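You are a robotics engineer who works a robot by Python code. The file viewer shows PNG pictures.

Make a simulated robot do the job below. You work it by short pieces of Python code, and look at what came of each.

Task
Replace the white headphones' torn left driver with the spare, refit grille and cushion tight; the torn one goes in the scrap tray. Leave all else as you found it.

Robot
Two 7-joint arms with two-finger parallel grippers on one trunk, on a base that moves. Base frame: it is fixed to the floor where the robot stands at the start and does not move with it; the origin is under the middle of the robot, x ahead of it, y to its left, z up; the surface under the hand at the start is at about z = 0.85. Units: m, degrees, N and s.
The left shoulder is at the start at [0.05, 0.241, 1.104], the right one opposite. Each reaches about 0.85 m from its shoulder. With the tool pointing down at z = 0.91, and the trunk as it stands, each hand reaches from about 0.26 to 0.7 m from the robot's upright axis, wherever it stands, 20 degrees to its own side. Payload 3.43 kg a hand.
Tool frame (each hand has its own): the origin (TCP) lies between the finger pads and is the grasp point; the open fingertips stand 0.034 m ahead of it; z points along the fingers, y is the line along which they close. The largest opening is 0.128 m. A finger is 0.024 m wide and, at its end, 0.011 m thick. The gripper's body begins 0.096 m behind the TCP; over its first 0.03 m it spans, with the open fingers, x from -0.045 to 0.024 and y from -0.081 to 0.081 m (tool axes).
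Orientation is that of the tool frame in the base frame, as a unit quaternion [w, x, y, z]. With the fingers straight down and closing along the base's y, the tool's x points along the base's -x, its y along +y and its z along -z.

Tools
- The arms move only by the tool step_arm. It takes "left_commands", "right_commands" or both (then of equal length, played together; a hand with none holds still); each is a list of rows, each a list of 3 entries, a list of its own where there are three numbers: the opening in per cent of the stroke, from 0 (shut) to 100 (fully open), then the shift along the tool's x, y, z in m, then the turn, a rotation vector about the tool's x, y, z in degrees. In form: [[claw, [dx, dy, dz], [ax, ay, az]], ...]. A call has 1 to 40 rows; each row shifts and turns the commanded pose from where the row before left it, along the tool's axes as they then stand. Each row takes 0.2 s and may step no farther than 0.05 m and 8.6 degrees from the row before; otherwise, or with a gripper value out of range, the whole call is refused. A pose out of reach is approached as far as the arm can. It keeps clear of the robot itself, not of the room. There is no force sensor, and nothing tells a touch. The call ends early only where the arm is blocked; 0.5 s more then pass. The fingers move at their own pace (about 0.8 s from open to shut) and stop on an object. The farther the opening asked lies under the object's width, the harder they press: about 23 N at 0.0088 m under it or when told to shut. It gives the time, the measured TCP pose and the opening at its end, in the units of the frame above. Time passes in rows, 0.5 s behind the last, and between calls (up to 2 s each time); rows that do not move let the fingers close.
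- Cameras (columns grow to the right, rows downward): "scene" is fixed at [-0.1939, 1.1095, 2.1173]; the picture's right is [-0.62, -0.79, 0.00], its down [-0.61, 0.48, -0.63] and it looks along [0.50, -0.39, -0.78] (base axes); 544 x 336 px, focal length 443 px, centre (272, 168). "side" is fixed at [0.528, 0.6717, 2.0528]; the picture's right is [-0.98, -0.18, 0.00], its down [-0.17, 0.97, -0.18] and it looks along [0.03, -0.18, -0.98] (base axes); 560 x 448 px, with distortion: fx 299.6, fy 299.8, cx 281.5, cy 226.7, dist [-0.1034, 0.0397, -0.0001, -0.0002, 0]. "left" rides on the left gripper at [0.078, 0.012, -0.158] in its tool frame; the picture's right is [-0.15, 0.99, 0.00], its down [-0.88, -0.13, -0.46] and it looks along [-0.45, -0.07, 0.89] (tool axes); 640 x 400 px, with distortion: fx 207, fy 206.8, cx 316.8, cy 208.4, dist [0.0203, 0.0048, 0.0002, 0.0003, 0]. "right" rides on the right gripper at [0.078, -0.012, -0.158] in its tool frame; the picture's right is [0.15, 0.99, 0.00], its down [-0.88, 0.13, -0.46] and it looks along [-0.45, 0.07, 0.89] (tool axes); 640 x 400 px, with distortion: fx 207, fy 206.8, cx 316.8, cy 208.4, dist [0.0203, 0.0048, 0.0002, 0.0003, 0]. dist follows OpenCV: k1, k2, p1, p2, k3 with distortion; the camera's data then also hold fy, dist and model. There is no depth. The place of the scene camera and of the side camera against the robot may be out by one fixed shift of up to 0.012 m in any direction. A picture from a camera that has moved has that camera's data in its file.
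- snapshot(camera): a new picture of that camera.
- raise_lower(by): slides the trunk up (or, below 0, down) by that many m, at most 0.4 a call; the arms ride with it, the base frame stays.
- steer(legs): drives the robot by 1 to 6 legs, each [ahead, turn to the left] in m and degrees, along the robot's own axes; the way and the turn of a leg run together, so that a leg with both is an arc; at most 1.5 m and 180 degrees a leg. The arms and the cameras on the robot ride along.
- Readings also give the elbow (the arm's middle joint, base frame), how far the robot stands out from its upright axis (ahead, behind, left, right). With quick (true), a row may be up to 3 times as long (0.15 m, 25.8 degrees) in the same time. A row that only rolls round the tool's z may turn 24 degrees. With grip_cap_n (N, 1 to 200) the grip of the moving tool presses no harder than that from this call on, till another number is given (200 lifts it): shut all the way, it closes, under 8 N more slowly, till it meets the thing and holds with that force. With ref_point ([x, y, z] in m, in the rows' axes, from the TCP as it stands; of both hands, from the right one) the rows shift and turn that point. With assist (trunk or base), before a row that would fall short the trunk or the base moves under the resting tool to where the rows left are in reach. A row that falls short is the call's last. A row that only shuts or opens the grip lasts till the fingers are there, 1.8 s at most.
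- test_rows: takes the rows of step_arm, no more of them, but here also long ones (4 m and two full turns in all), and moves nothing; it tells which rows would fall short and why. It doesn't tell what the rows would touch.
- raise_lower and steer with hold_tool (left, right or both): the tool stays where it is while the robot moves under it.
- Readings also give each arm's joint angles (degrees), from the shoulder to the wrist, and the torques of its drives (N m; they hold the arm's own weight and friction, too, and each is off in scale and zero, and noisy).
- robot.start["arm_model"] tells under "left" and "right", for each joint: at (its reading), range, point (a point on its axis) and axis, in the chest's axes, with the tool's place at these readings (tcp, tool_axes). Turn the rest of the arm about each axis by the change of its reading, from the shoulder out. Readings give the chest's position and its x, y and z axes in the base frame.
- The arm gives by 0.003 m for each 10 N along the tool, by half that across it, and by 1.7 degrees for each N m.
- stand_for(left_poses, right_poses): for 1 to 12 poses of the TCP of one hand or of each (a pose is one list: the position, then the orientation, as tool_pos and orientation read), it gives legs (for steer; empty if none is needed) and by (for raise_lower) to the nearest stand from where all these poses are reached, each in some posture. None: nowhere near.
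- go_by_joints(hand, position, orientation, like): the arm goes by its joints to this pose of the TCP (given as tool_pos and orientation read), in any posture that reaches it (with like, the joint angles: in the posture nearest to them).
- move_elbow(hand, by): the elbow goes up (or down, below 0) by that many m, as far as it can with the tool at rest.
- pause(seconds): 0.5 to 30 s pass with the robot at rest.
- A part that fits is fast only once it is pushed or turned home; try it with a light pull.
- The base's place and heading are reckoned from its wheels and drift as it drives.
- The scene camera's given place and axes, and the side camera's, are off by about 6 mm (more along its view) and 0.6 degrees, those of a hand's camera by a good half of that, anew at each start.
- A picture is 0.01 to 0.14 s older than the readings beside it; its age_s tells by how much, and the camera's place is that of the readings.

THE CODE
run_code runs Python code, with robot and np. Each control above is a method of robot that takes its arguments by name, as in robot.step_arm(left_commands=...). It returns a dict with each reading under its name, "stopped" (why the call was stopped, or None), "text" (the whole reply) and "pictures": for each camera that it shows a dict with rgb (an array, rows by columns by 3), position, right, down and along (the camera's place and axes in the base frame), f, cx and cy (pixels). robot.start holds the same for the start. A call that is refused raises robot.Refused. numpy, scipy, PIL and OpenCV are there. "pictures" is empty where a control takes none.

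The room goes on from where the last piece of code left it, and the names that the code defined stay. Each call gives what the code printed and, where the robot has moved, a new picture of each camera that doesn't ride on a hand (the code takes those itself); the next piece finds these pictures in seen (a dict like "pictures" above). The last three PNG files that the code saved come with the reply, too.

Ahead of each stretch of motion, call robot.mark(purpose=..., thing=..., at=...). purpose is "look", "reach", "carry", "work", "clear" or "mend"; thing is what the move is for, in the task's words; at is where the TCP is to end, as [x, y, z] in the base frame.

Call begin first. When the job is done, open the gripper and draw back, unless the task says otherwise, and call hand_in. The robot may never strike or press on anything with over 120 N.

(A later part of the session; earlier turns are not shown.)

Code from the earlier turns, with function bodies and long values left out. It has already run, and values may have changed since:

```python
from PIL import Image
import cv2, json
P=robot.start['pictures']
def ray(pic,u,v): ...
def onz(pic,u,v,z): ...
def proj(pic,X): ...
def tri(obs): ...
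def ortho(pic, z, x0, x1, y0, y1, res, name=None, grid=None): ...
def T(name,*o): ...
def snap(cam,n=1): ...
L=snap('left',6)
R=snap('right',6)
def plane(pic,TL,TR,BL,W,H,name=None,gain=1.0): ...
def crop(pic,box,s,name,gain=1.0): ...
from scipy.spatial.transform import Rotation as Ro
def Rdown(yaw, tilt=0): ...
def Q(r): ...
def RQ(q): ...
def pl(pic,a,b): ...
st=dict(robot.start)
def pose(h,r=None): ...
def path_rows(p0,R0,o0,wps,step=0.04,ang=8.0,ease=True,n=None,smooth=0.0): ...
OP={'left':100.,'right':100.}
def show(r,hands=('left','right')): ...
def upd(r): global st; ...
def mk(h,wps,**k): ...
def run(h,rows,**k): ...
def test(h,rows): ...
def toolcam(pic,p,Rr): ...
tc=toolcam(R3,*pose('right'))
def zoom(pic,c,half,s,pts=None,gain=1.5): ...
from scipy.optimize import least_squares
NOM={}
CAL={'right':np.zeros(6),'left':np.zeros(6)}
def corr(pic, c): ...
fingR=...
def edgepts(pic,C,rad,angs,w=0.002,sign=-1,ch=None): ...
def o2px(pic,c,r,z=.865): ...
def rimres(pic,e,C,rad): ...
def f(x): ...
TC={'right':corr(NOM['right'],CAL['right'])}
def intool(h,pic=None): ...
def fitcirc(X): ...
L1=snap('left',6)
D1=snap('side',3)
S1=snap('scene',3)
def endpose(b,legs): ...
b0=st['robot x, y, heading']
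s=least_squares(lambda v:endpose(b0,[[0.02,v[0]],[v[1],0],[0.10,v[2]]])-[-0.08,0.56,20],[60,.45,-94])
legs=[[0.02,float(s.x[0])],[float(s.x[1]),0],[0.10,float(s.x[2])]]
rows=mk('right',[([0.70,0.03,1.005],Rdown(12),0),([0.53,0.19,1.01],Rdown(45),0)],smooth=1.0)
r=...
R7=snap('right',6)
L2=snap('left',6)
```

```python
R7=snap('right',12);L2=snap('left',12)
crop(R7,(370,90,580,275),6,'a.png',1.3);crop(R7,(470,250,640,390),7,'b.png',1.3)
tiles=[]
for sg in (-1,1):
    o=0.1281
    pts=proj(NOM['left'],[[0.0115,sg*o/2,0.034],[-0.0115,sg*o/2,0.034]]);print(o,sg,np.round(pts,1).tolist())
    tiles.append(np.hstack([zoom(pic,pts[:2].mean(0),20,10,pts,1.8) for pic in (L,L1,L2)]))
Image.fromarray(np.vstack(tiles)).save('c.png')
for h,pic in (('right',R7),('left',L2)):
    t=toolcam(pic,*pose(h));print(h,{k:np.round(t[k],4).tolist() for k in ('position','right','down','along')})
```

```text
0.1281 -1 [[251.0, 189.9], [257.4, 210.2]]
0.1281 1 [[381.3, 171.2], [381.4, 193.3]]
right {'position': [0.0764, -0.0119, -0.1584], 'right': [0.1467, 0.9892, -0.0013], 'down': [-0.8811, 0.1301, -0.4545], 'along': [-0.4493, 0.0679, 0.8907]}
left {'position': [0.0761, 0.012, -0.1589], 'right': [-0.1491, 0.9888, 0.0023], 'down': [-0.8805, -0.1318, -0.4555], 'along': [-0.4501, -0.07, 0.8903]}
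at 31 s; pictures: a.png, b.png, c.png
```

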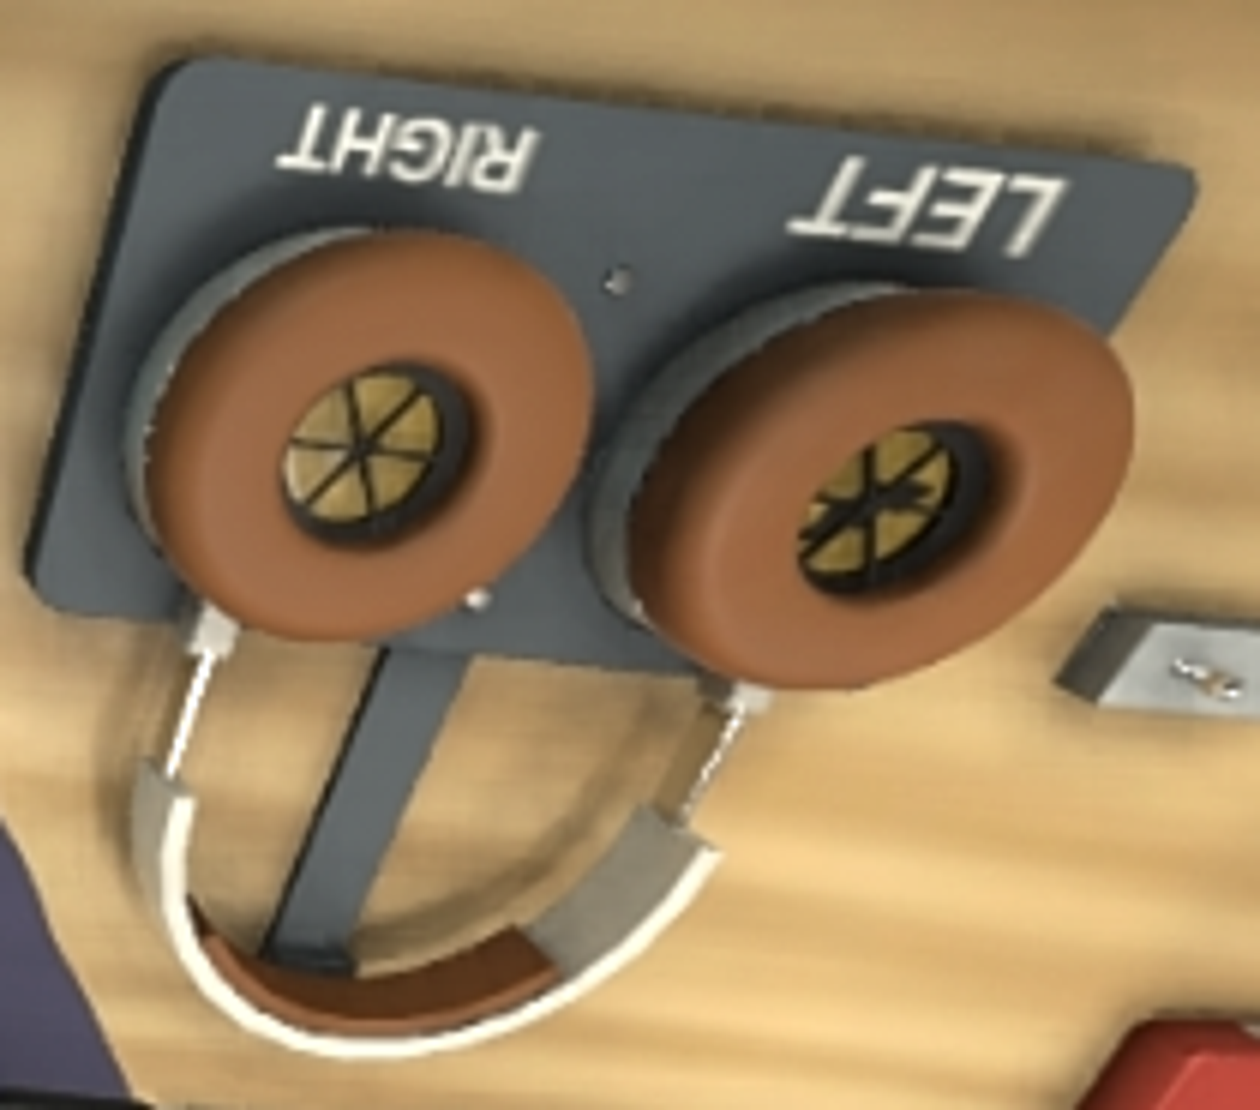

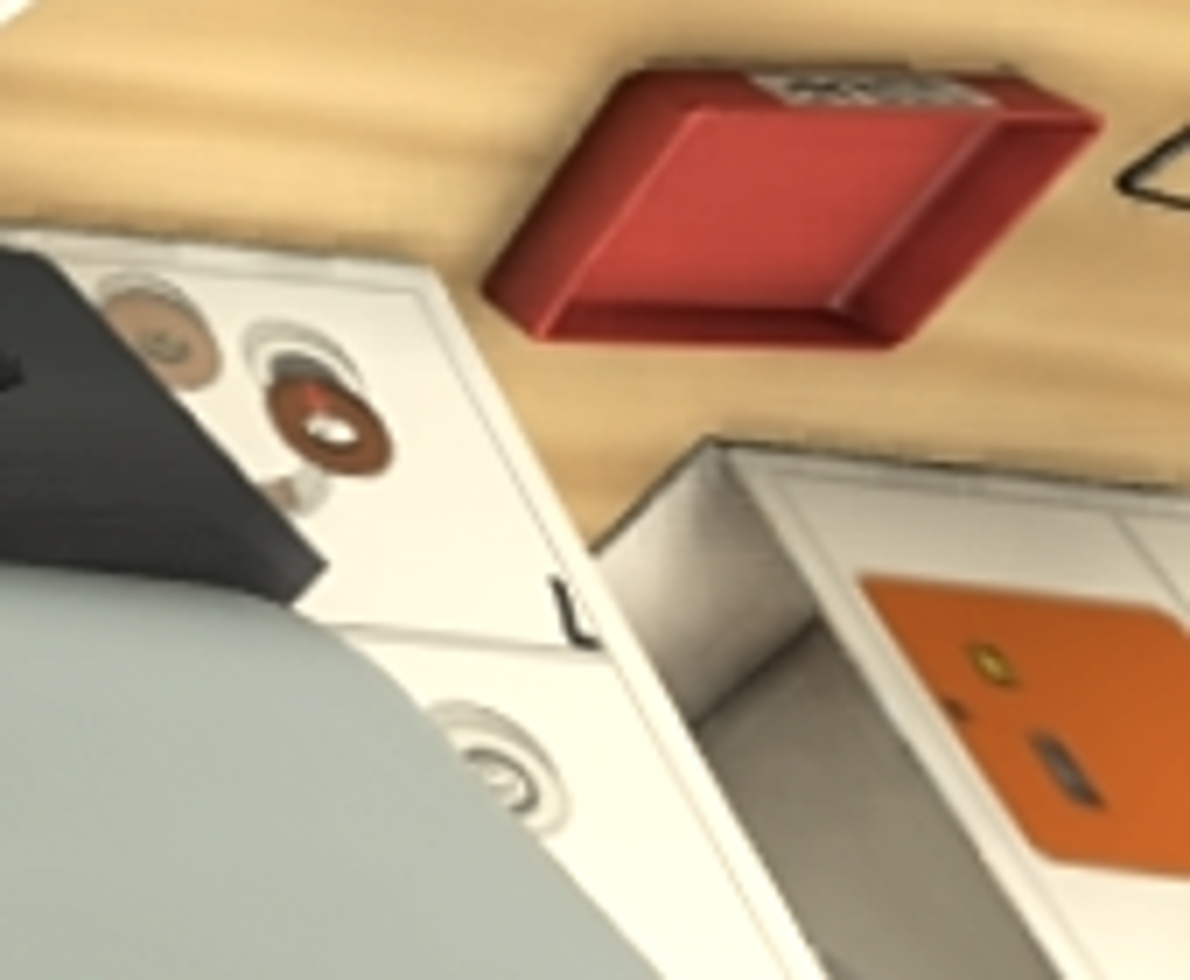

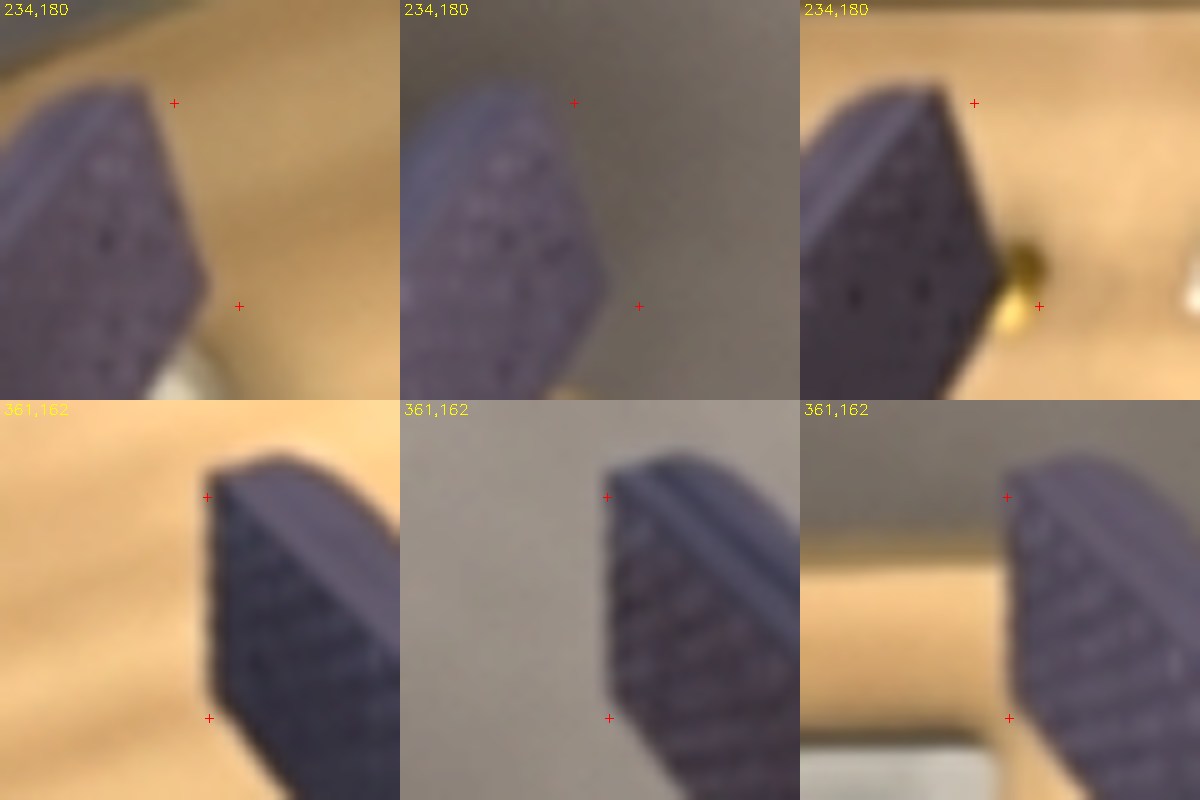

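```python
def avgm(lst):
    M=Ro.from_matrix([np.stack([t['right'],t['down'],t['along']],1) for t in lst]).mean().as_matrix()
    q=dict(lst[0]);q['position']=np.mean([t['position'] for t in lst],0);q['right'],q['down'],q['along']=M.T;return q
REP={'right':avgm([toolcam(P['right'],*pose('right',robot.start)),tc,toolcam(R7,*pose('right'))]),'left':avgm([toolcam(P['left'],*pose('left',robot.start)),toolcam(L2,*pose('left'))])}
fingL=[(0.1281,-1,1,247.8,187.7),(0.1281,-1,-1,254.5,208.0),(0.1281,1,1,381.2,168.6),(0.1281,1,-1,381.4,191.0)]
def fcal(c,h,fing):
    res=list(c[:3]/0.0033)+list(c[3:]/np.radians(.35));t=corr(REP[h],c)
    for o,sy,sx,u,v in fing: res+=list((proj(t,[[sx*0.0115,sy*o/2,0.034]])[0]-[u,v])/0.4)
    return np.array(res)
for h,fing in (('left',fingL),('right',fingR)):
    s=least_squares(fcal,np.zeros(6),args=(h,fing),x_scale=0.001);CAL[h]=s.x;TC[h]=corr(REP[h],s.x);print(h,np.round(s.x[:3]*1000,2),np.round(np.degrees(s.x[3:]),2),s.cost,np.round(TC[h]['position'],4))
def camM(t): return np.stack([t['right'],t['down'],t['along']],1)
def place(pic,h,p,Rr):
    q=dict(pic);t=TC[h];q['position']=p+Rr.apply(t['position']);q['right'],q['down'],q['along']=(Rr.as_matrix()@camM(t)).T;q['tp']=p;q['tR']=Rr;q['h']=h;return q
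def world(pic,h):
    # mean of the tool reading and the camera's own reading
    p1,R1_=pose(h);R2_=Ro.from_matrix(camM(pic)@camM(REP[h]).T);Rm=Ro.concatenate([R1_,R2_]).mean()
    p2=pic['position']-Rm.apply(REP[h]['position'])
    return place(pic,h,(p1+p2)/2,Rm)
def look(h,n=10): return world(snap(h,n),h)
R7w,L2w=world(R7,'right'),world(L2,'left')
crop(L2w,(100,185,300,270),6,'a.png',1.5)
def r7(x,y): return (R7w,370+x/6-.5,90+y/6-.5)
T('right hub',r7(362,450),(L2w,280/2-.5,477/2-.5))
T('screw',r7(618,280),(L2w,344/2-.5,429/2-.5))
T('yellow',(R7w,1220/2-.5,285/2-.5),(L2w,234+21-.5,180+31-.5))
for z in (.885,.895,.905): print(z,'left hub',onz(*r7(873,503),z),'right hub',onz(*r7(362,450),z))
for q in ((700,115),(1100,122),(895,347),(538,338)): print('tray',onz(R7w,470+q[0]/7-.5,250+q[1]/7-.5,.868))
ortho(R7w,0.85,0.15,0.62,0.3,1.1,0.0006,'b.png',0.05);
```

```text
left [ 0.68 -0.47  3.32] [-0.05  0.04 -0.06] 1.280860056840333 [ 0.0744  0.0132 -0.1546]
right [ 1.14 -4.06 -0.16] [0.09 0.01 0.47] 6.182544326061252 [ 0.0805 -0.0111 -0.1566]
right hub [0.3404 0.5715 0.8896] [array([0. , 0.3]), array([-0.1, -0.2])]
screw [0.2882 0.6225 0.8595] [array([-0. , -0.4]), array([0.1, 0.2])]
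yellow [0.2398 0.7977 0.8621] [array([0. , 0.2]), array([-0. , -0.1])]
0.885 left hub [0.31401878 0.69097694 0.885     ] right hub [0.34037063 0.57406601 0.885     ]
0.895 left hub [0.31426736 0.68069528 0.895     ] right hub [0.33968378 0.56793442 0.895     ]
0.905 left hub [0.31451594 0.67041361 0.905     ] right hub [0.33899694 0.56180282 0.905     ]
tray [0.42405745 0.92381112 0.868     ]
tray [0.39368606 1.01089642 0.868     ]
tray [0.47193965 1.03825749 0.868     ]
tray [0.50246982 0.95077632 0.868     ]
at 31 s; pictures: a.png, b.png
```

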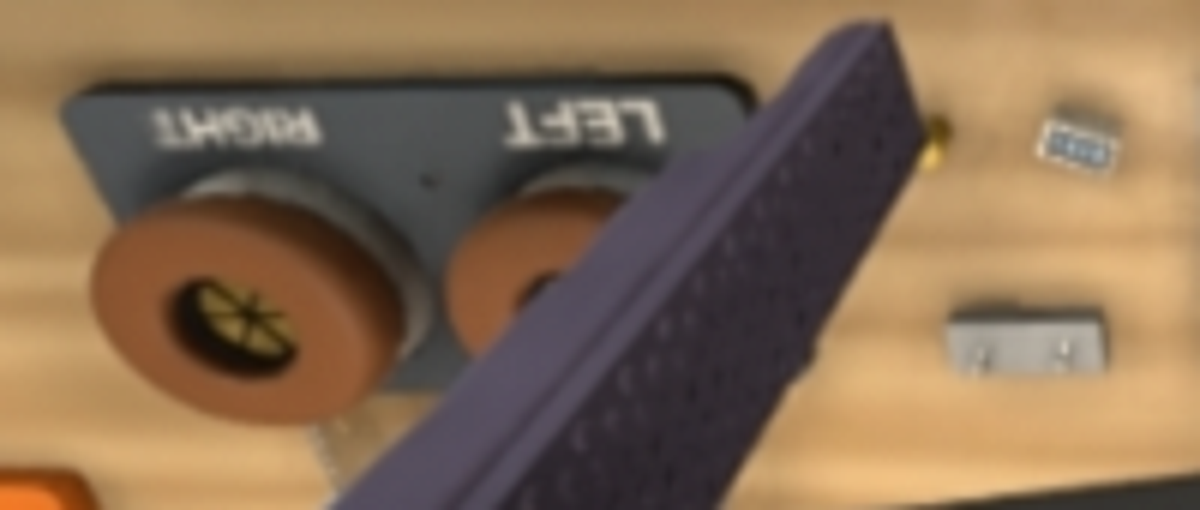

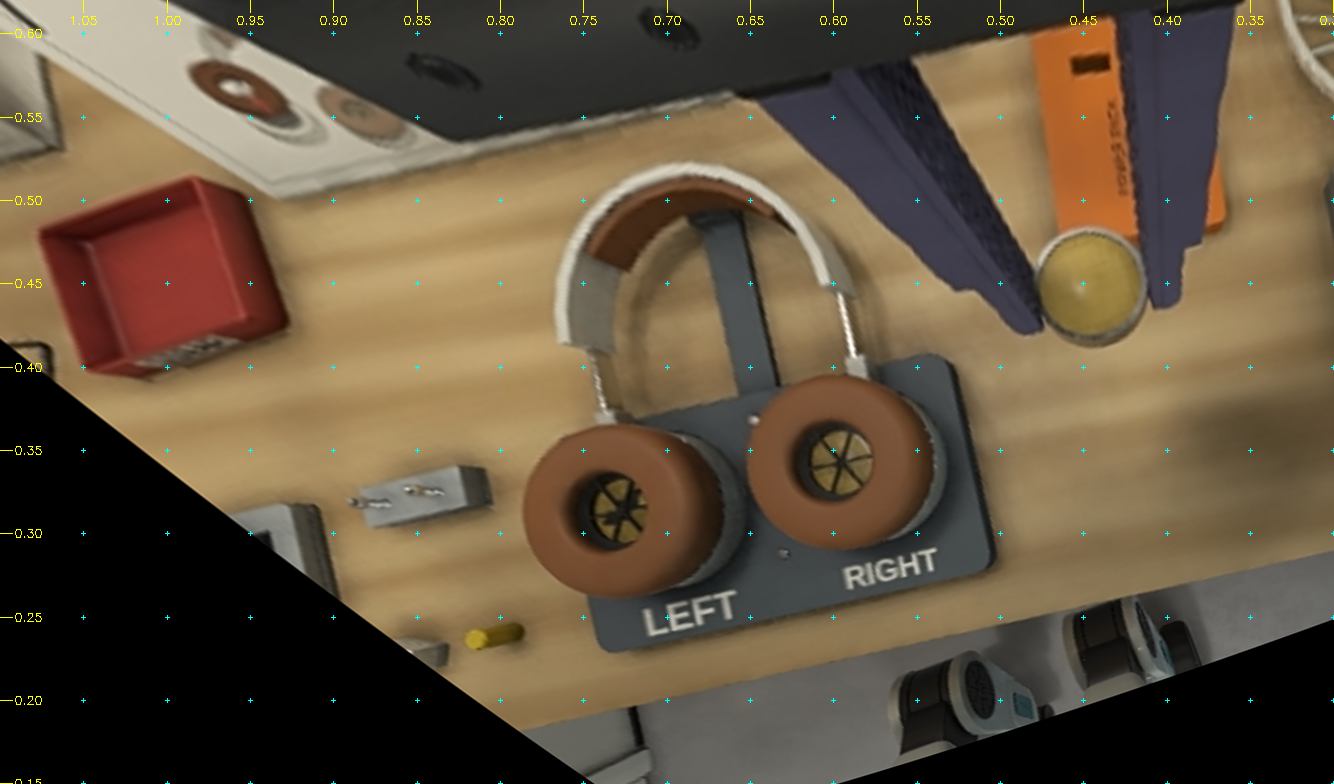

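```python
C=np.array([0.314,0.686])
robot.mark(purpose='reach',thing='left cushion',at=[0.314,0.686,0.922])
rows=mk('left',[([0.29,0.71,1.0],Rdown(52),92),([*C,0.968],Rdown(59),90)],smooth=0.8)
test('left',rows)
r=run('left',rows)
L3=look('left');R8=look('right')
crop(L3,(0,0,640,400),2,'a.png',1.3);crop(L3,(240,90,400,250),6,'b.png',1.3);crop(R8,(420,90,640,275),5,'c.png',1.3)
```

```text
10 left hand would fall short: row 6, 7, 8, 9, 10 (row 6: joint 2 at its end (1 is at the shoulder); short by 0.014 m and 1.0 degrees; another posture of the arm reaches the last pose; with assist the robot looks for a place from which the rows are in reach)
t 33.5 stopped None base [-0.0599, 0.5562, 20.1] chest [-0.059, 0.557, 1.1028]
left [0.2261 0.7695 1.0316] yaw 42.3 z-axis [ 0.003 -0.007 -1.   ] open 0.1201 
  q [-59.2, 146.5, 88.5, 114.9, -60.2, 92.8, -76.1] tau [8.43, -0.07, 4.37, -2.56, 0.1, -0.05, -0.03] elbow [0.0685, 1.027, 1.2424]
at 34 s; pictures: scene, side, a.png, b.png, c.png
```

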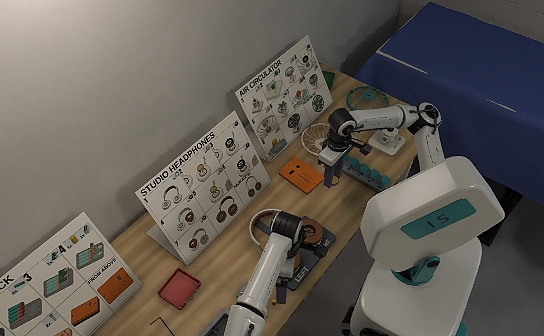

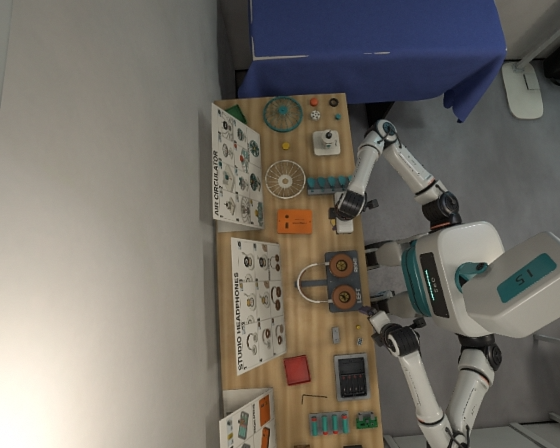

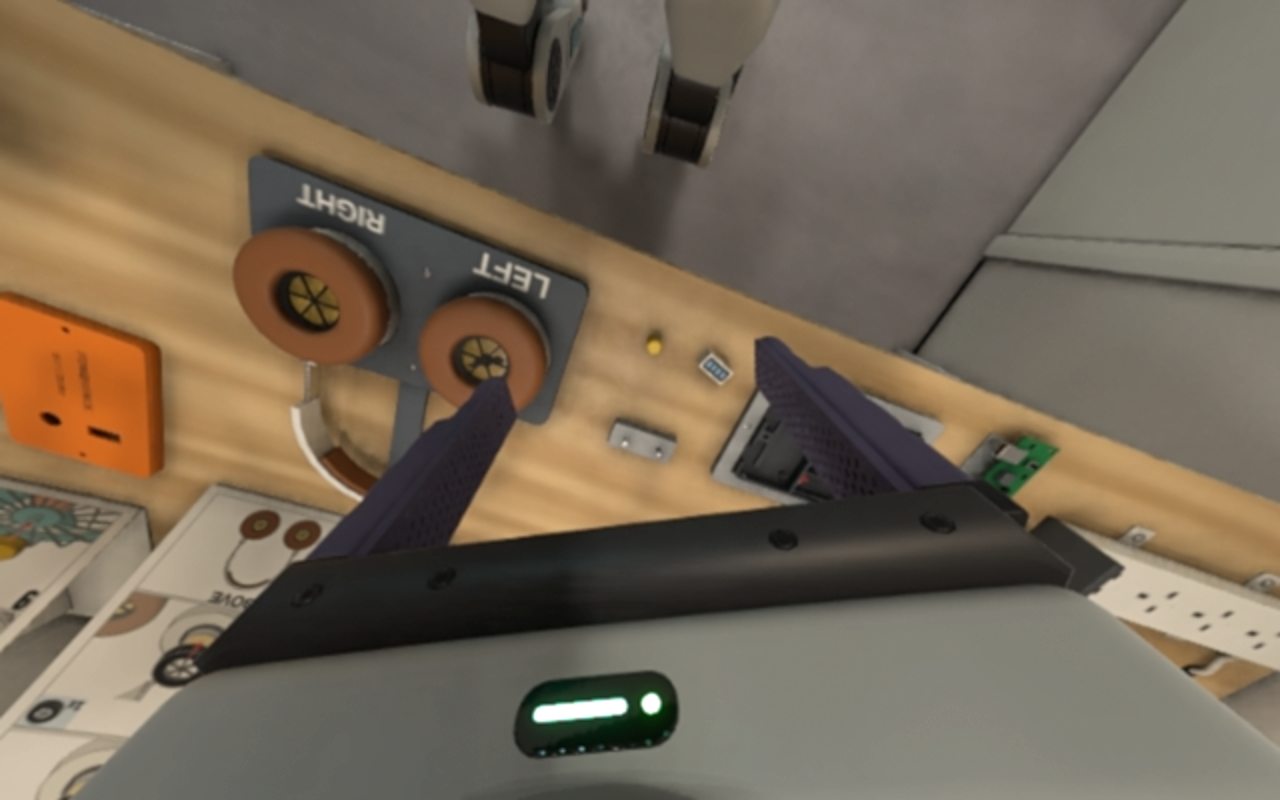

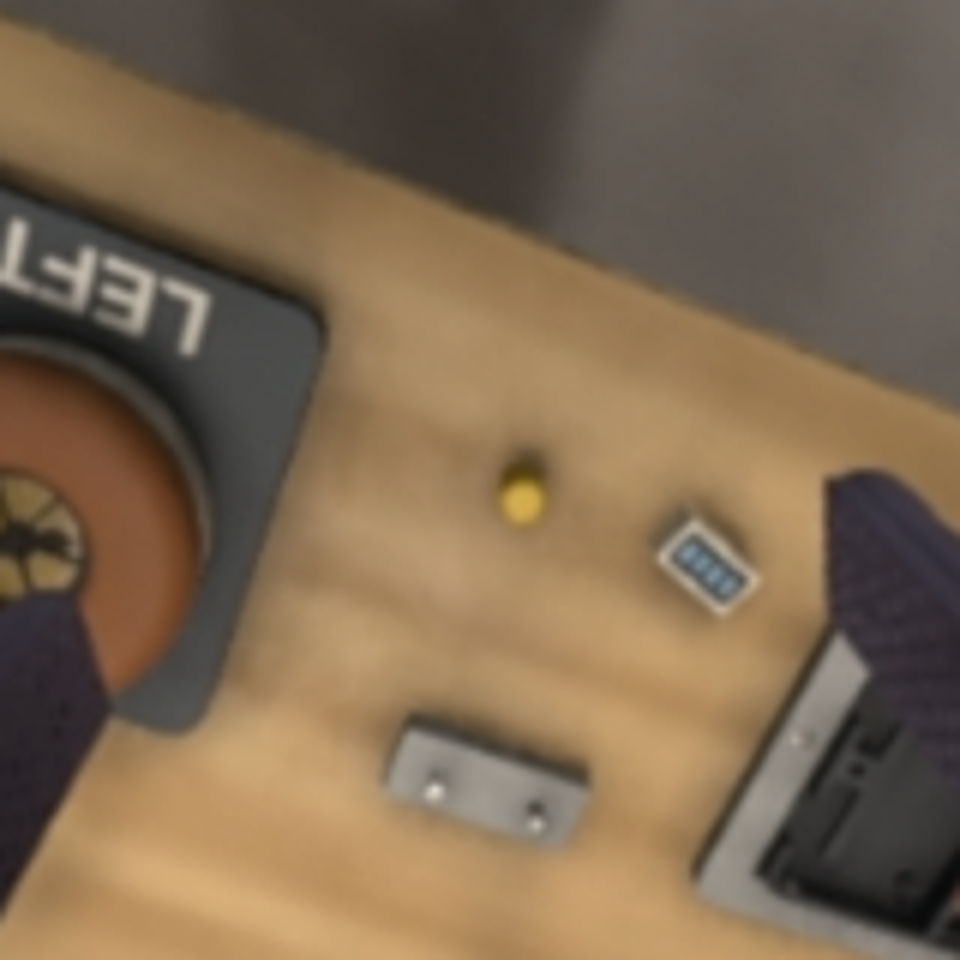

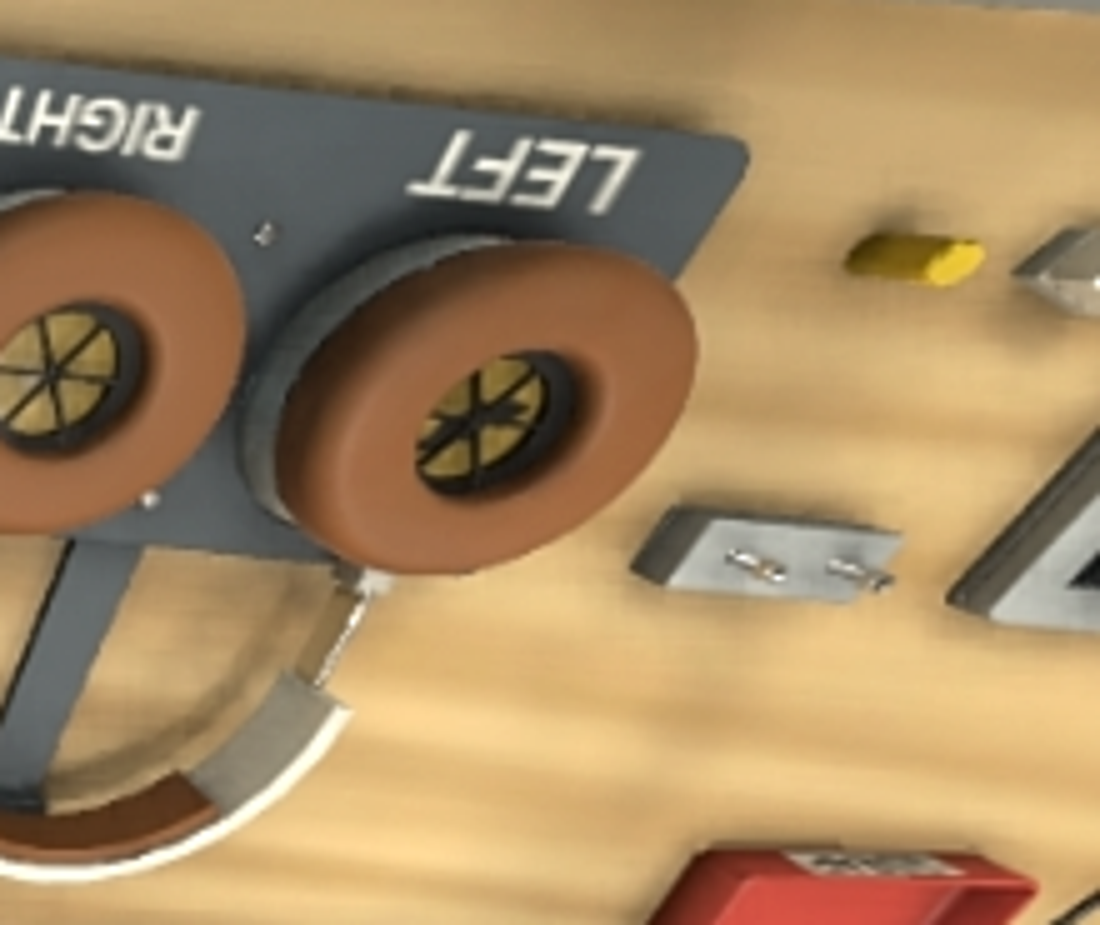

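```python
AM=robot.start['arm_model']
def fk(h,q,s=None):
    s=s or st;m=AM[h];Rc=np.eye(3);t=np.zeros(3);pts=[]
    for i in range(7):
        a=np.array(m['axis'][i]);a=a/np.linalg.norm(a);p=np.array(m['point'][i]);pts.append(Rc@p+t)
        Ri=Ro.from_rotvec(a*np.radians(q[i]-m['at'][i])).as_matrix()
        t=Rc@(p-Ri@p)+t;Rc=Rc@Ri
    A=np.array(s['chest axes']).T;c=np.array(s['chest position'])
    tp=A@(Rc@np.array(m['tcp'])+t)+c;Rt=Ro.from_matrix(A@Rc@np.array(m['tool_axes']).T)
    return tp,Rt,np.array([A@p+c for p in pts])
def ik(h,p,Rt,q0,w=1e-4):
    lo,hi=np.array(AM[h]['range']).T
    def f(q):
        a,b,_=fk(h,q);return np.r_[a-p,0.2*(Rt.inv()*b).as_rotvec(),w*np.radians(q-q0)]
    s=least_squares(f,np.clip(q0,lo+1,hi-1),bounds=(lo,hi));return s.x,np.abs(s.fun[:6]).max()
q0=np.array(st['left_joint angles']);print(fk('left',q0)[0],st['left_tool_pos'])
for guess in ([110,15,-80,95,-60,95,-60],[121,33,-91,100,-60,93,-76],[80,15,-60,95,-70,110,-60],[140,20,-110,95,-50,85,-60]):
    q1,e=ik('left',np.array([*C,0.985]),Rdown(59),np.array(guess,float));print(np.round(q1,1),e,np.round(fk('left',q1)[2][3],3))
q1,e=ik('left',np.array([*C,0.985]),Rdown(59),np.array([110,15,-80,95,-60,95,-60.]))
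for t in np.linspace(0,1,11):
    a,b,pts=fk('left',q0+t*(q1-q0));print(round(t,1),np.round(a,3),np.round(b.as_matrix()[:,2],2),'elbow',np.round(pts[3],2))
```

```text
[0.22652289 0.7693772  1.03118697] [0.2261, 0.7695, 1.0316]
[108.3  12.2 -89.3  95.  -71.7  92.9 -57.8] 8.205083131990161e-09 [0.162 0.945 1.2  ]
[115.6  11.7 -97.6  95.  -65.2  86.  -60.5] 1.684900319265381e-08 [0.15  0.938 1.233]
[ 90.4   8.7 -68.8  95.  -87.6 111.1 -54.4] 1.632856971279598e-08 [0.184 0.935 1.112]
[ 126.4    9.2 -109.9   95.   -54.3   76.3  -66.2] 2.1921026716054115e-08 [0.131 0.917 1.28 ]
0.0 [0.227 0.769 1.031] [ 0.   -0.01 -1.  ] elbow [0.07 1.03 1.24]
0.1 [0.234 0.888 1.062] [ 0.09  0.07 -0.99] elbow [-0.02  1.06  1.26]
0.2 [0.206 0.985 1.081] [ 0.16  0.05 -0.99] elbow [-0.11  1.07  1.25]
0.3 [0.174 1.045 1.069] [ 0.25 -0.07 -0.97] elbow [-0.17  1.09  1.2 ]
0.4 [0.166 1.062 1.033] [ 0.34 -0.25 -0.91] elbow [-0.19  1.1   1.13]
0.5 [0.195 1.035 0.997] [ 0.37 -0.44 -0.82] elbow [-0.16  1.1   1.06]
0.6 [0.245 0.968 0.981] [ 0.32 -0.6  -0.73] elbow [-0.1   1.1   1.02]
0.7 [0.29  0.877 0.986] [ 0.18 -0.67 -0.72] elbow [-0.01  1.09  1.01]
0.8 [0.311 0.782 0.997] [ 0.03 -0.6  -0.8 ] elbow [0.07 1.06 1.05]
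0.9 [0.312 0.711 0.996] [-0.05 -0.37 -0.93] elbow [0.13 1.01 1.12]
1.0 [0.314 0.686 0.985] [-0. -0. -1.] elbow [0.16 0.94 1.2 ]
at 34 s; pictures: none, as the robot has not moved
```

```python
tp=np.array([0.305,0.695,1.025])
q1,e=ik('left',tp,Rdown(59),np.array([118,16,-92,97,-62,93,-60.]));print(np.round(q1,1),e)
low=[]
for t in np.linspace(0,1,21):
    a,b,pts=fk('left',q0+t*(q1-q0));low.append(min((a+b.apply([0,s*0.075,0.034]))[2] for s in (-1,1)))
print(np.round(low,3))
try:
    r=robot.go_by_joints(hand='left',position=tp.tolist(),orientation=Q(Rdown(59)),like=q1.tolist());upd(r);show(r,('left',))
except robot.Refused as ex: print('refused',ex)
OP['left']=st['left_opening']/0.128*100
```

```text
[117.3  13.8 -92.7  94.5 -63.2  91.8 -60.8] 2.9507462584454913e-09
[0.997 1.013 1.028 1.038 1.042 1.039 1.03  1.016 1.001 0.988 0.979 0.975
 0.976 0.98  0.987 0.993 0.997 0.998 0.995 0.992 0.991]
refused it found no way there; nothing moved
at 34 s; pictures: scene, side
```

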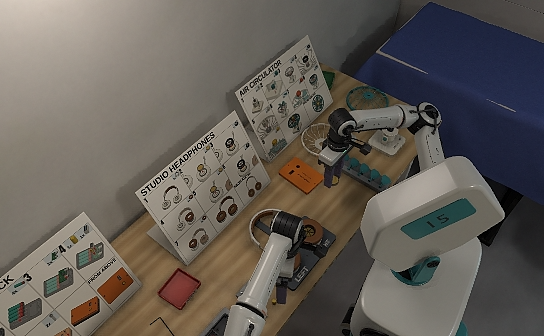

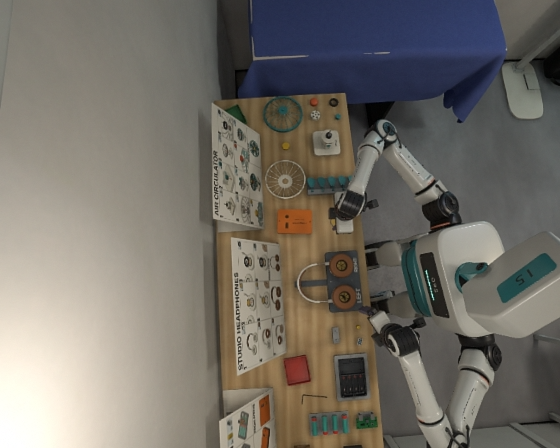

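```python
from scipy.optimize import minimize
def margin(h,p,Rt,q0,s):
    lo,hi=np.array(AM[h]['range']).T
    def con(x):
        a,b,_=fk(h,x[:7],s);return np.r_[(a-p)*100,(Rt.inv()*b).as_rotvec()*20]
    r=minimize(lambda x:-x[7],np.r_[q0,0],constraints=[{'type':'eq','fun':con},{'type':'ineq','fun':lambda x:np.r_[x[:7]-lo-x[7],hi-x[:7]-x[7]]}],method='SLSQP',options={'maxiter':200})
    return r.x[7] if np.abs(con(r.x)).max()<1e-2 else -99,r.x[:7]
qR=np.array(st['right_joint angles'])
for hd in (0,-6,-12,-18):
    s=dict(st);s['chest axes']=Ro.from_euler('z',hd,degrees=True).as_matrix().T
    out=[]
    for p in ([*C,0.915],[*C,0.98],[0.425,0.832,0.89],[0.425,0.832,0.96],[0.362,0.94,0.89],[0.448,0.98,0.89],[0.448,0.98,0.95]):
        m,q=margin('left',np.array(p),Rdown(59),q0,s);out.append(round(m,1))
    m,q=margin('right',np.array([*C,0.915]),Rdown(14),qR,s);m2,q2=margin('right',np.array([*C,0.98]),Rdown(14),qR,s)
    print(hd,out,'right',round(m,1),round(m2,1),np.round(q))
```

```text
0 [np.float64(3.2), np.float64(4.5), np.float64(10.0), np.float64(12.3), np.float64(27.7), np.float64(15.3), np.float64(17.8)] right 13.6 13.3 [  98.   -9.  -90.   80.  -82.   90. -105.]
-6 [np.float64(9.8), np.float64(11.6), np.float64(18.0), np.float64(20.6), np.float64(32.7), np.float64(25.1), np.float64(27.7)] right 6.3 5.9 [  99.  -17.  -90.   73.  -81.   90. -110.]
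-12 [np.float64(14.0), np.float64(17.8), np.float64(27.4), np.float64(30.0), np.float64(17.3), np.float64(38.1), np.float64(33.0)] right -1.1 -1.4 [  99.  -24.  -90.   66.  -81.   90. -115.]
-18 [np.float64(8.7), np.float64(12.7), np.float64(30.4), np.float64(32.6), np.float64(10.9), np.float64(18.0), np.float64(9.1)] right -8.5 -8.8 [ 100.  -31.  -90.   59.  -80.   90. -121.]
at 34 s; pictures: none, as the robot has not moved
```

```python
hov=np.array([*C,0.975]);pA=fk('left',q0)[0]
def segd(p,a,b):
    t=np.clip((p-a)@(b-a)/((b-a)@(b-a)),0,1);return np.linalg.norm(p-a-t*(b-a))
def evalq(q1):
    ps=[];tl=[]
    for t in np.linspace(0,1,13):
        a,b,_=fk('left',q0+t*(q1-q0));ps.append(a);tl.append(np.degrees(np.arccos(-b.as_matrix()[2,2])))
    ps=np.array(ps);Ln=np.linalg.norm(np.diff(ps,axis=0),axis=1).sum()
    return Ln+np.linalg.norm(ps[-1]-hov),max(segd(p,ps[0],ps[-1]) for p in ps),min(ps[0,2],ps[-1,2])-ps[:,2].min(),ps[:,2].min(),max(tl),ps
res=[]
for x in (0.12,0.18,0.24,0.30):
  for y in (0.80,0.86,0.92,0.98):
    for j1 in (70,90,110,130):
        tp=np.array([x,y,1.02]);g=np.array([j1,45,-70-(j1-90)*0.9,110,-65,95,-70.])
        q1,e=ik('left',tp,Rdown(50),g)
        lo,hi=np.array(AM['left']['range']).T
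        if e>1e-4 or q1[1]>80 or min((q1-lo).min(),(hi-q1).min())<6: continue
        v=evalq(q1)
        if v[1]<0.185 and v[2]<0.045: res.append((v[0],v[1],v[2],v[3],v[4],tp,q1))
res.sort(key=lambda a:a[0])
for a in res[:8]: print(np.round(a[:5],3),a[5],np.round(a[6]))
```

```text
code26:8: RuntimeWarning: invalid value encountered in arccos
  a,b,_=fk('left',q0+t*(q1-q0));ps.append(a);tl.append(np.degrees(np.arccos(-b.as_matrix()[2,2])))
[ 0.721  0.152  0.     1.02  19.397] [0.12 0.86 1.02] [117.  61. -82. 135. -58. 102. -72.]
[7.250e-01 1.760e-01 1.000e-03 1.019e+00 2.734e+01] [0.18 0.86 1.02] [ 129.   53. -102.  124.  -60.   93.  -80.]
[7.2600e-01 1.8100e-01 6.0000e-03 1.0140e+00 2.2597e+01] [0.18 0.86 1.02] [114.  53. -85. 124. -64. 101. -76.]
[ 0.734  0.153  0.     1.02  23.35 ] [0.12 0.86 1.02] [ 134.   61. -101.  135.  -55.   95.  -77.]
[7.7200e-01 1.2100e-01 6.0000e-03 1.0140e+00 1.4939e+01] [0.12 0.92 1.02] [116.  71. -83. 131. -62. 107. -85.]
[7.7900e-01 1.4900e-01 1.1000e-02 1.0090e+00 2.0528e+01] [0.18 0.92 1.02] [125.  61. -99. 121. -65. 100. -90.]
[7.8100e-01 1.4800e-01 1.1000e-02 1.0090e+00 2.2365e+01] [0.18 0.92 1.02] [ 131.   61. -106.  121.  -63.   97.  -92.]
[7.8400e-01 1.2600e-01 6.0000e-03 1.0140e+00 1.7285e+01] [0.12 0.92 1.02] [ 134.   71. -103.  131.  -60.  102.  -88.]
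at 34 s; pictures: none, as the robot has not moved
```

```python
def go(h,wps,call={},**k):
    rows=mk(h,wps,**k);t=robot.test_rows(**{h+'_commands':rows})['text']
    if 'every row is in reach' not in t: print('NOT RUN:',t);return None
    return run(h,rows,**call)
tp=np.array([0.17,0.88,1.02]);q1,e=ik('left',tp,Rdown(50),np.array([118,56,-88,124,-62,99,-80.]));print(np.round(q1),np.round(evalq(q1)[:5],3))
try:
    r=robot.go_by_joints(hand='left',position=tp.tolist(),orientation=Q(Rdown(50)),like=q1.tolist());upd(r);show(r,('left',))
    r=go('left',[([0.295,0.71,0.99],Rdown(57),92),([*C,0.968],Rdown(59),90)],smooth=0.8)
except robot.Refused as ex: print('refused',ex)
L3=look('left');R8=look('right')
crop(L3,(0,0,640,400),2,'a.png',1.3);crop(L3,(240,90,400,250),6,'b.png',1.3)
```

```text
[120.  58. -91. 125. -63. 100. -81.] [7.3700e-01 1.6300e-01 6.0000e-03 1.0140e+00 2.1495e+01]
t 39.6 stopped None base [-0.0599, 0.5562, 20.1] chest [-0.0597, 0.5581, 1.101]
left [0.1703 0.8797 1.0184] yaw 50.2 z-axis [ 0.002 -0.004 -1.   ] open 0.1201 
  q [115.5, 57.9, -85.9, 125.0, -63.6, 102.4, -79.4] tau [6.71, -2.01, 4.46, -1.89, -0.02, 0.02, 0.02] elbow [-0.0306, 1.095, 1.1823]
t 41.7 stopped None base [-0.0599, 0.5562, 20.1] chest [-0.0596, 0.5581, 1.1014]
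left [0.3131 0.6872 0.9686] yaw 58.6 z-axis [-0.004  0.007 -1.   ] open 0.1161 
  q [109.0, 12.0, -92.8, 95.6, -71.3, 89.8, -58.6] tau [10.3, 0.71, 5.51, -1.56, -0.06, -0.12, 0.02] elbow [0.1601, 0.9418, 1.1991]
at 42 s; pictures: scene, side, a.png, b.png
```

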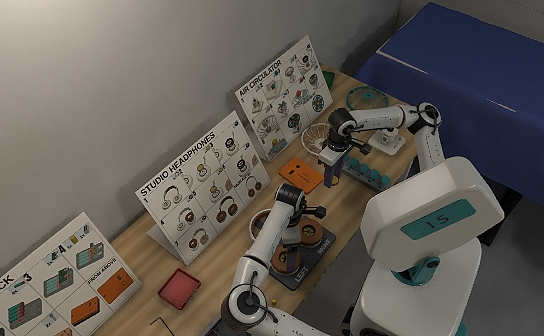

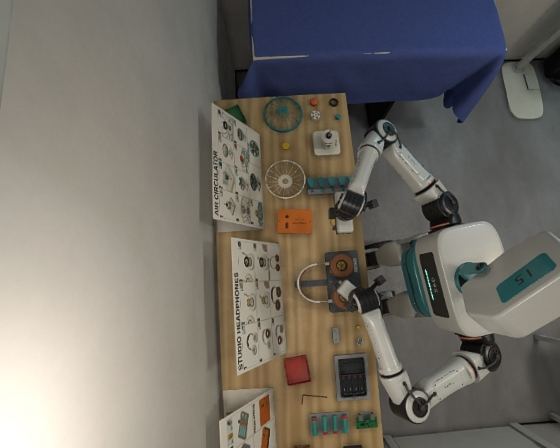

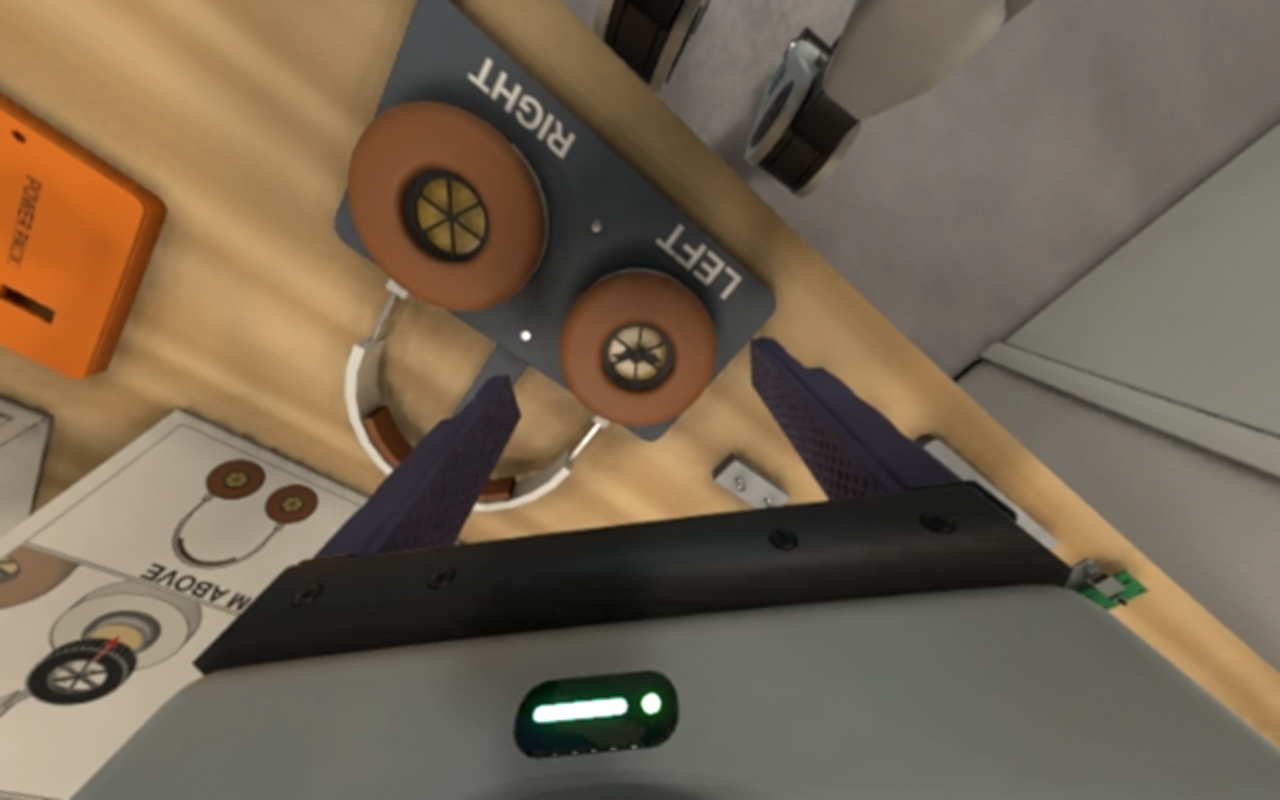

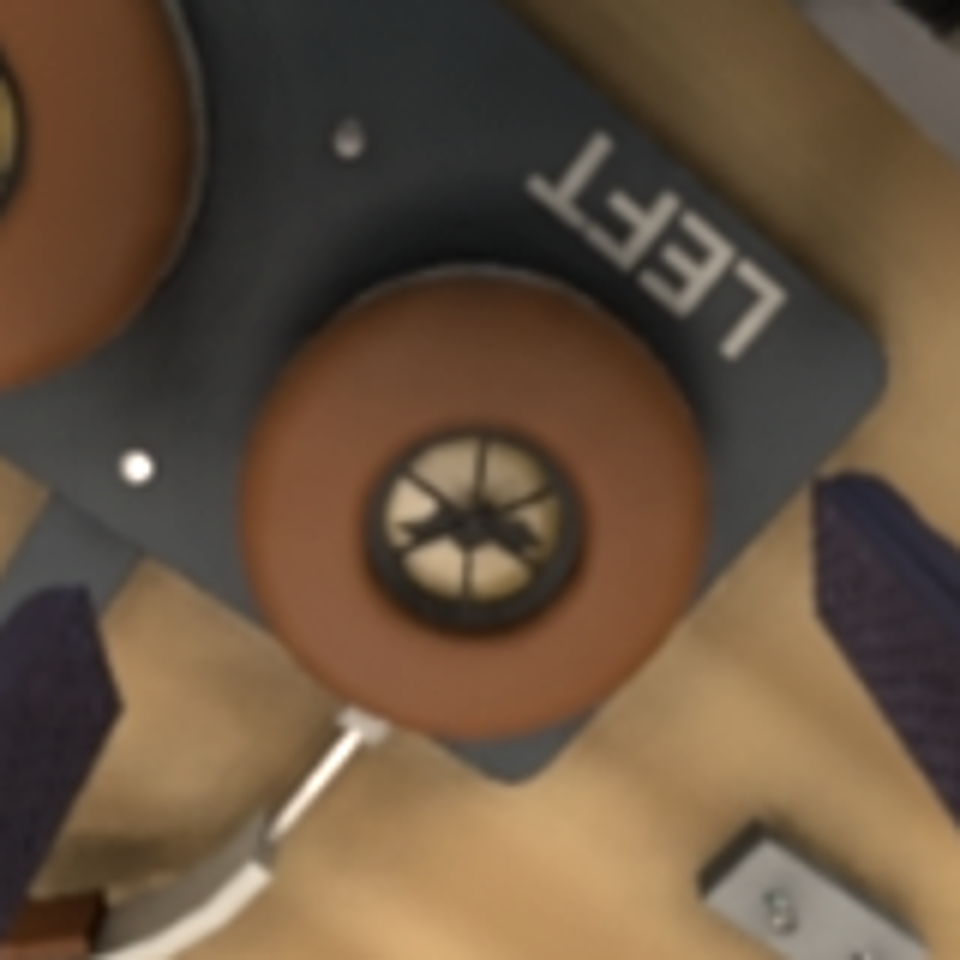

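```python
def l3(x,y): return (L3,240+x/6-.5,90+y/6-.5)
T('left hub',l3(474,520),r7(873,503));T('right hub',(L3,451/2-.5,215/2-.5),r7(362,450))
T('screw1',l3(348,140),r7(618,280));T('screw2',l3(136,466),r7(476,598))
T('LEFT L',l3(735,355),r7(1018,252));T('band tip',l3(268,878),r7(718,852))
crop(L3,(0,260,120,380),8,'a.png',1.3)
def cyl(pic,c,r,z,n=72):
    a=np.linspace(0,2*np.pi,n,endpoint=False);return proj(pic,np.c_[c[0]+r*np.cos(a),c[1]+r*np.sin(a),np.full(n,z)])
def overlay(pic,c,half,s,circs,gain=1.4,n=36):
    x0,y0=int(c[0]-half),int(c[1]-half)
    a=cv2.warpAffine(np.clip(pic['rgb']*float(gain),0,255).astype(np.uint8),np.array([[s,0,-x0*s+(s-1)/2],[0,s,-y0*s+(s-1)/2]],float),(2*half*s,2*half*s),flags=cv2.INTER_CUBIC)
    cols=[(255,0,0),(0,255,0),(0,200,255),(255,0,255),(255,255,0),(255,255,255)]
    for k,(cc,r,z) in enumerate(circs):
        for u,v in cyl(pic,cc,r,z,n): cv2.circle(a,(int(round((u-x0+.5)*s-.5)),int(round((v-y0+.5)*s-.5))),1,cols[k%6],-1)
    return a
def views(pics,cc,z,circs,name,half=55,s=6,gain=1.4):
    Image.fromarray(np.hstack([overlay(p,proj(p,[[*cc,z]])[0],half,s,circs,gain) for p in pics])).save(name)
views([L3,R7w],C,0.89,[(C,0.047,0.882),(C,0.047,0.898),(C,0.041,0.905),(C,0.047,0.86)],'b.png')
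```

```text
left hub [0.3133 0.6917 0.8839] [array([-0.3,  0.5]), array([ 0.1, -0.5])]
right hub [0.3395 0.5734 0.8856] [array([-0.4,  0.7]), array([ 0.1, -0.6])]
screw1 [0.2881 0.6239 0.8579] [array([-0.2,  0.3]), array([ 0.1, -0.3])]
screw2 [0.3669 0.6419 0.857 ] [array([-0.1,  0.1]), array([ 0. , -0.1])]
LEFT L [0.2541 0.7066 0.8559] [array([-0.6,  0.7]), array([ 0.5, -0.8])]
band tip [0.4058 0.7285 0.8809] [array([ 0.1, -0.3]), array([0. , 0.3])]
at 42 s; pictures: a.png, b.png
```

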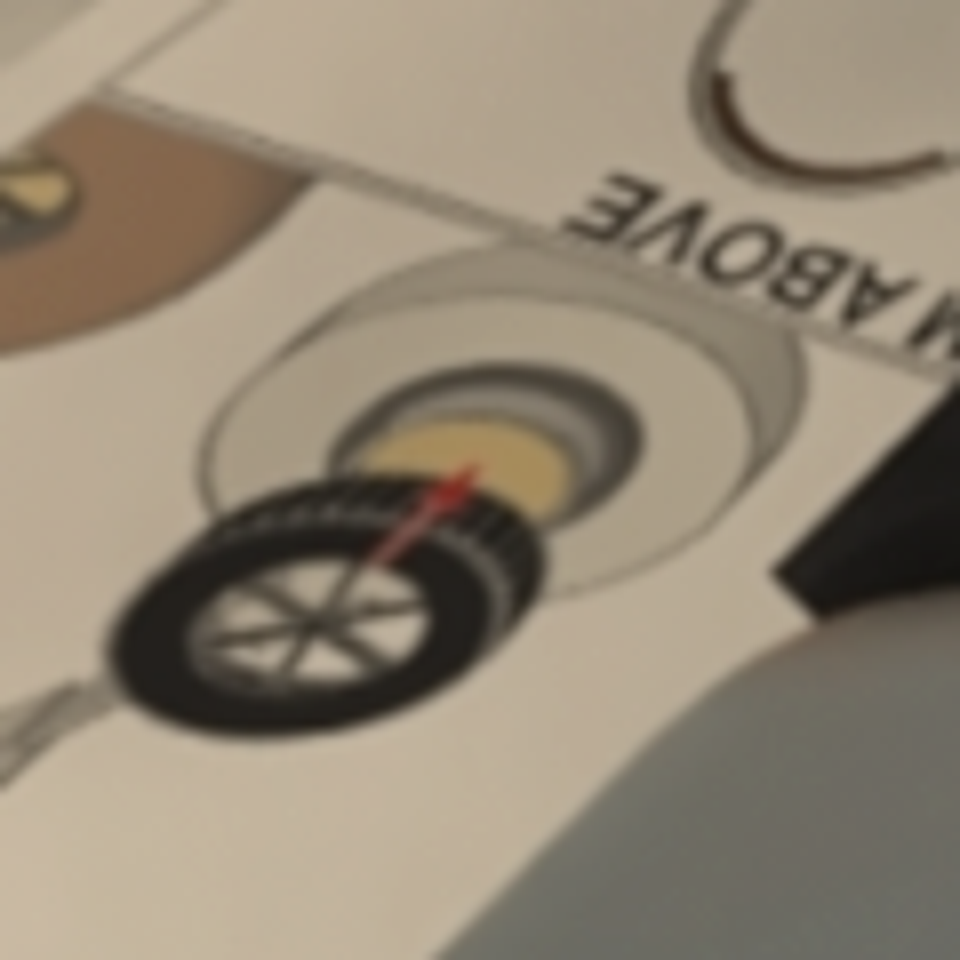

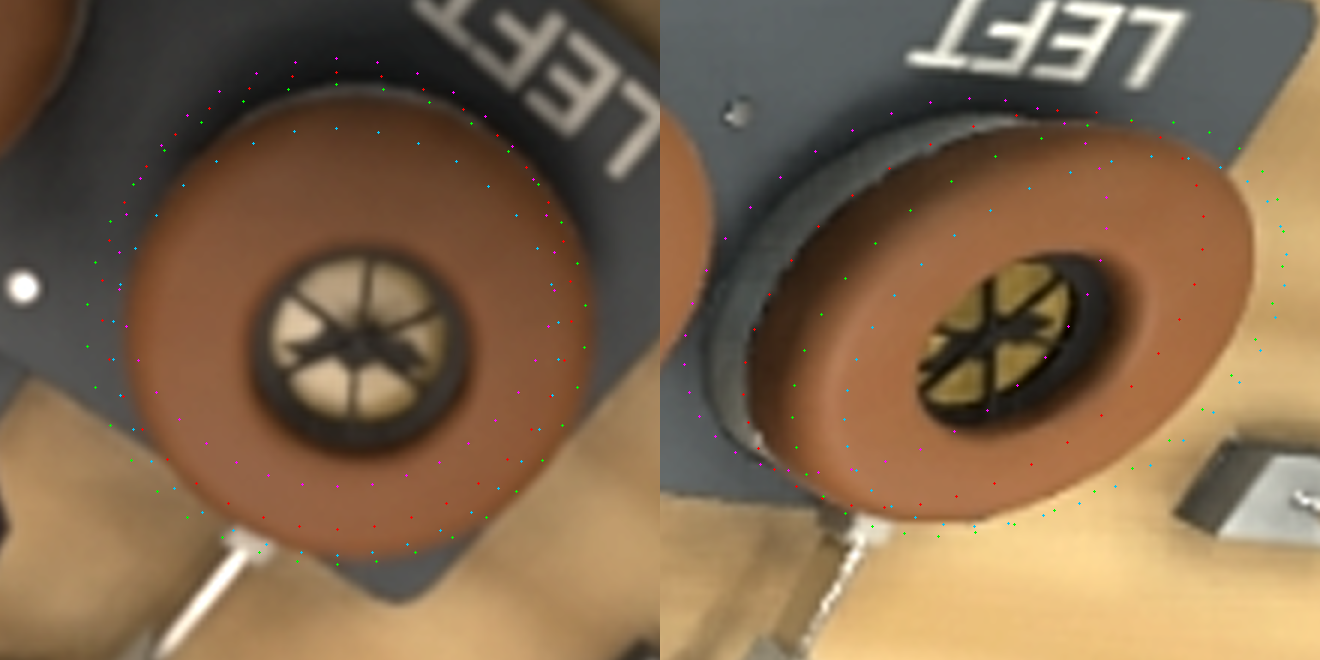

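```python
C=np.array([0.3135,0.691])
views([L3,R7w],C,0.885,[(C,0.045,0.874),(C,0.045,0.888),(C,0.040,0.893),(C,0.046,0.858),(C,0.0225,0.893),(C,0.016,0.885)],'b.png',half=50,s=7)
```

```text
at 42 s; pictures: b.png
```

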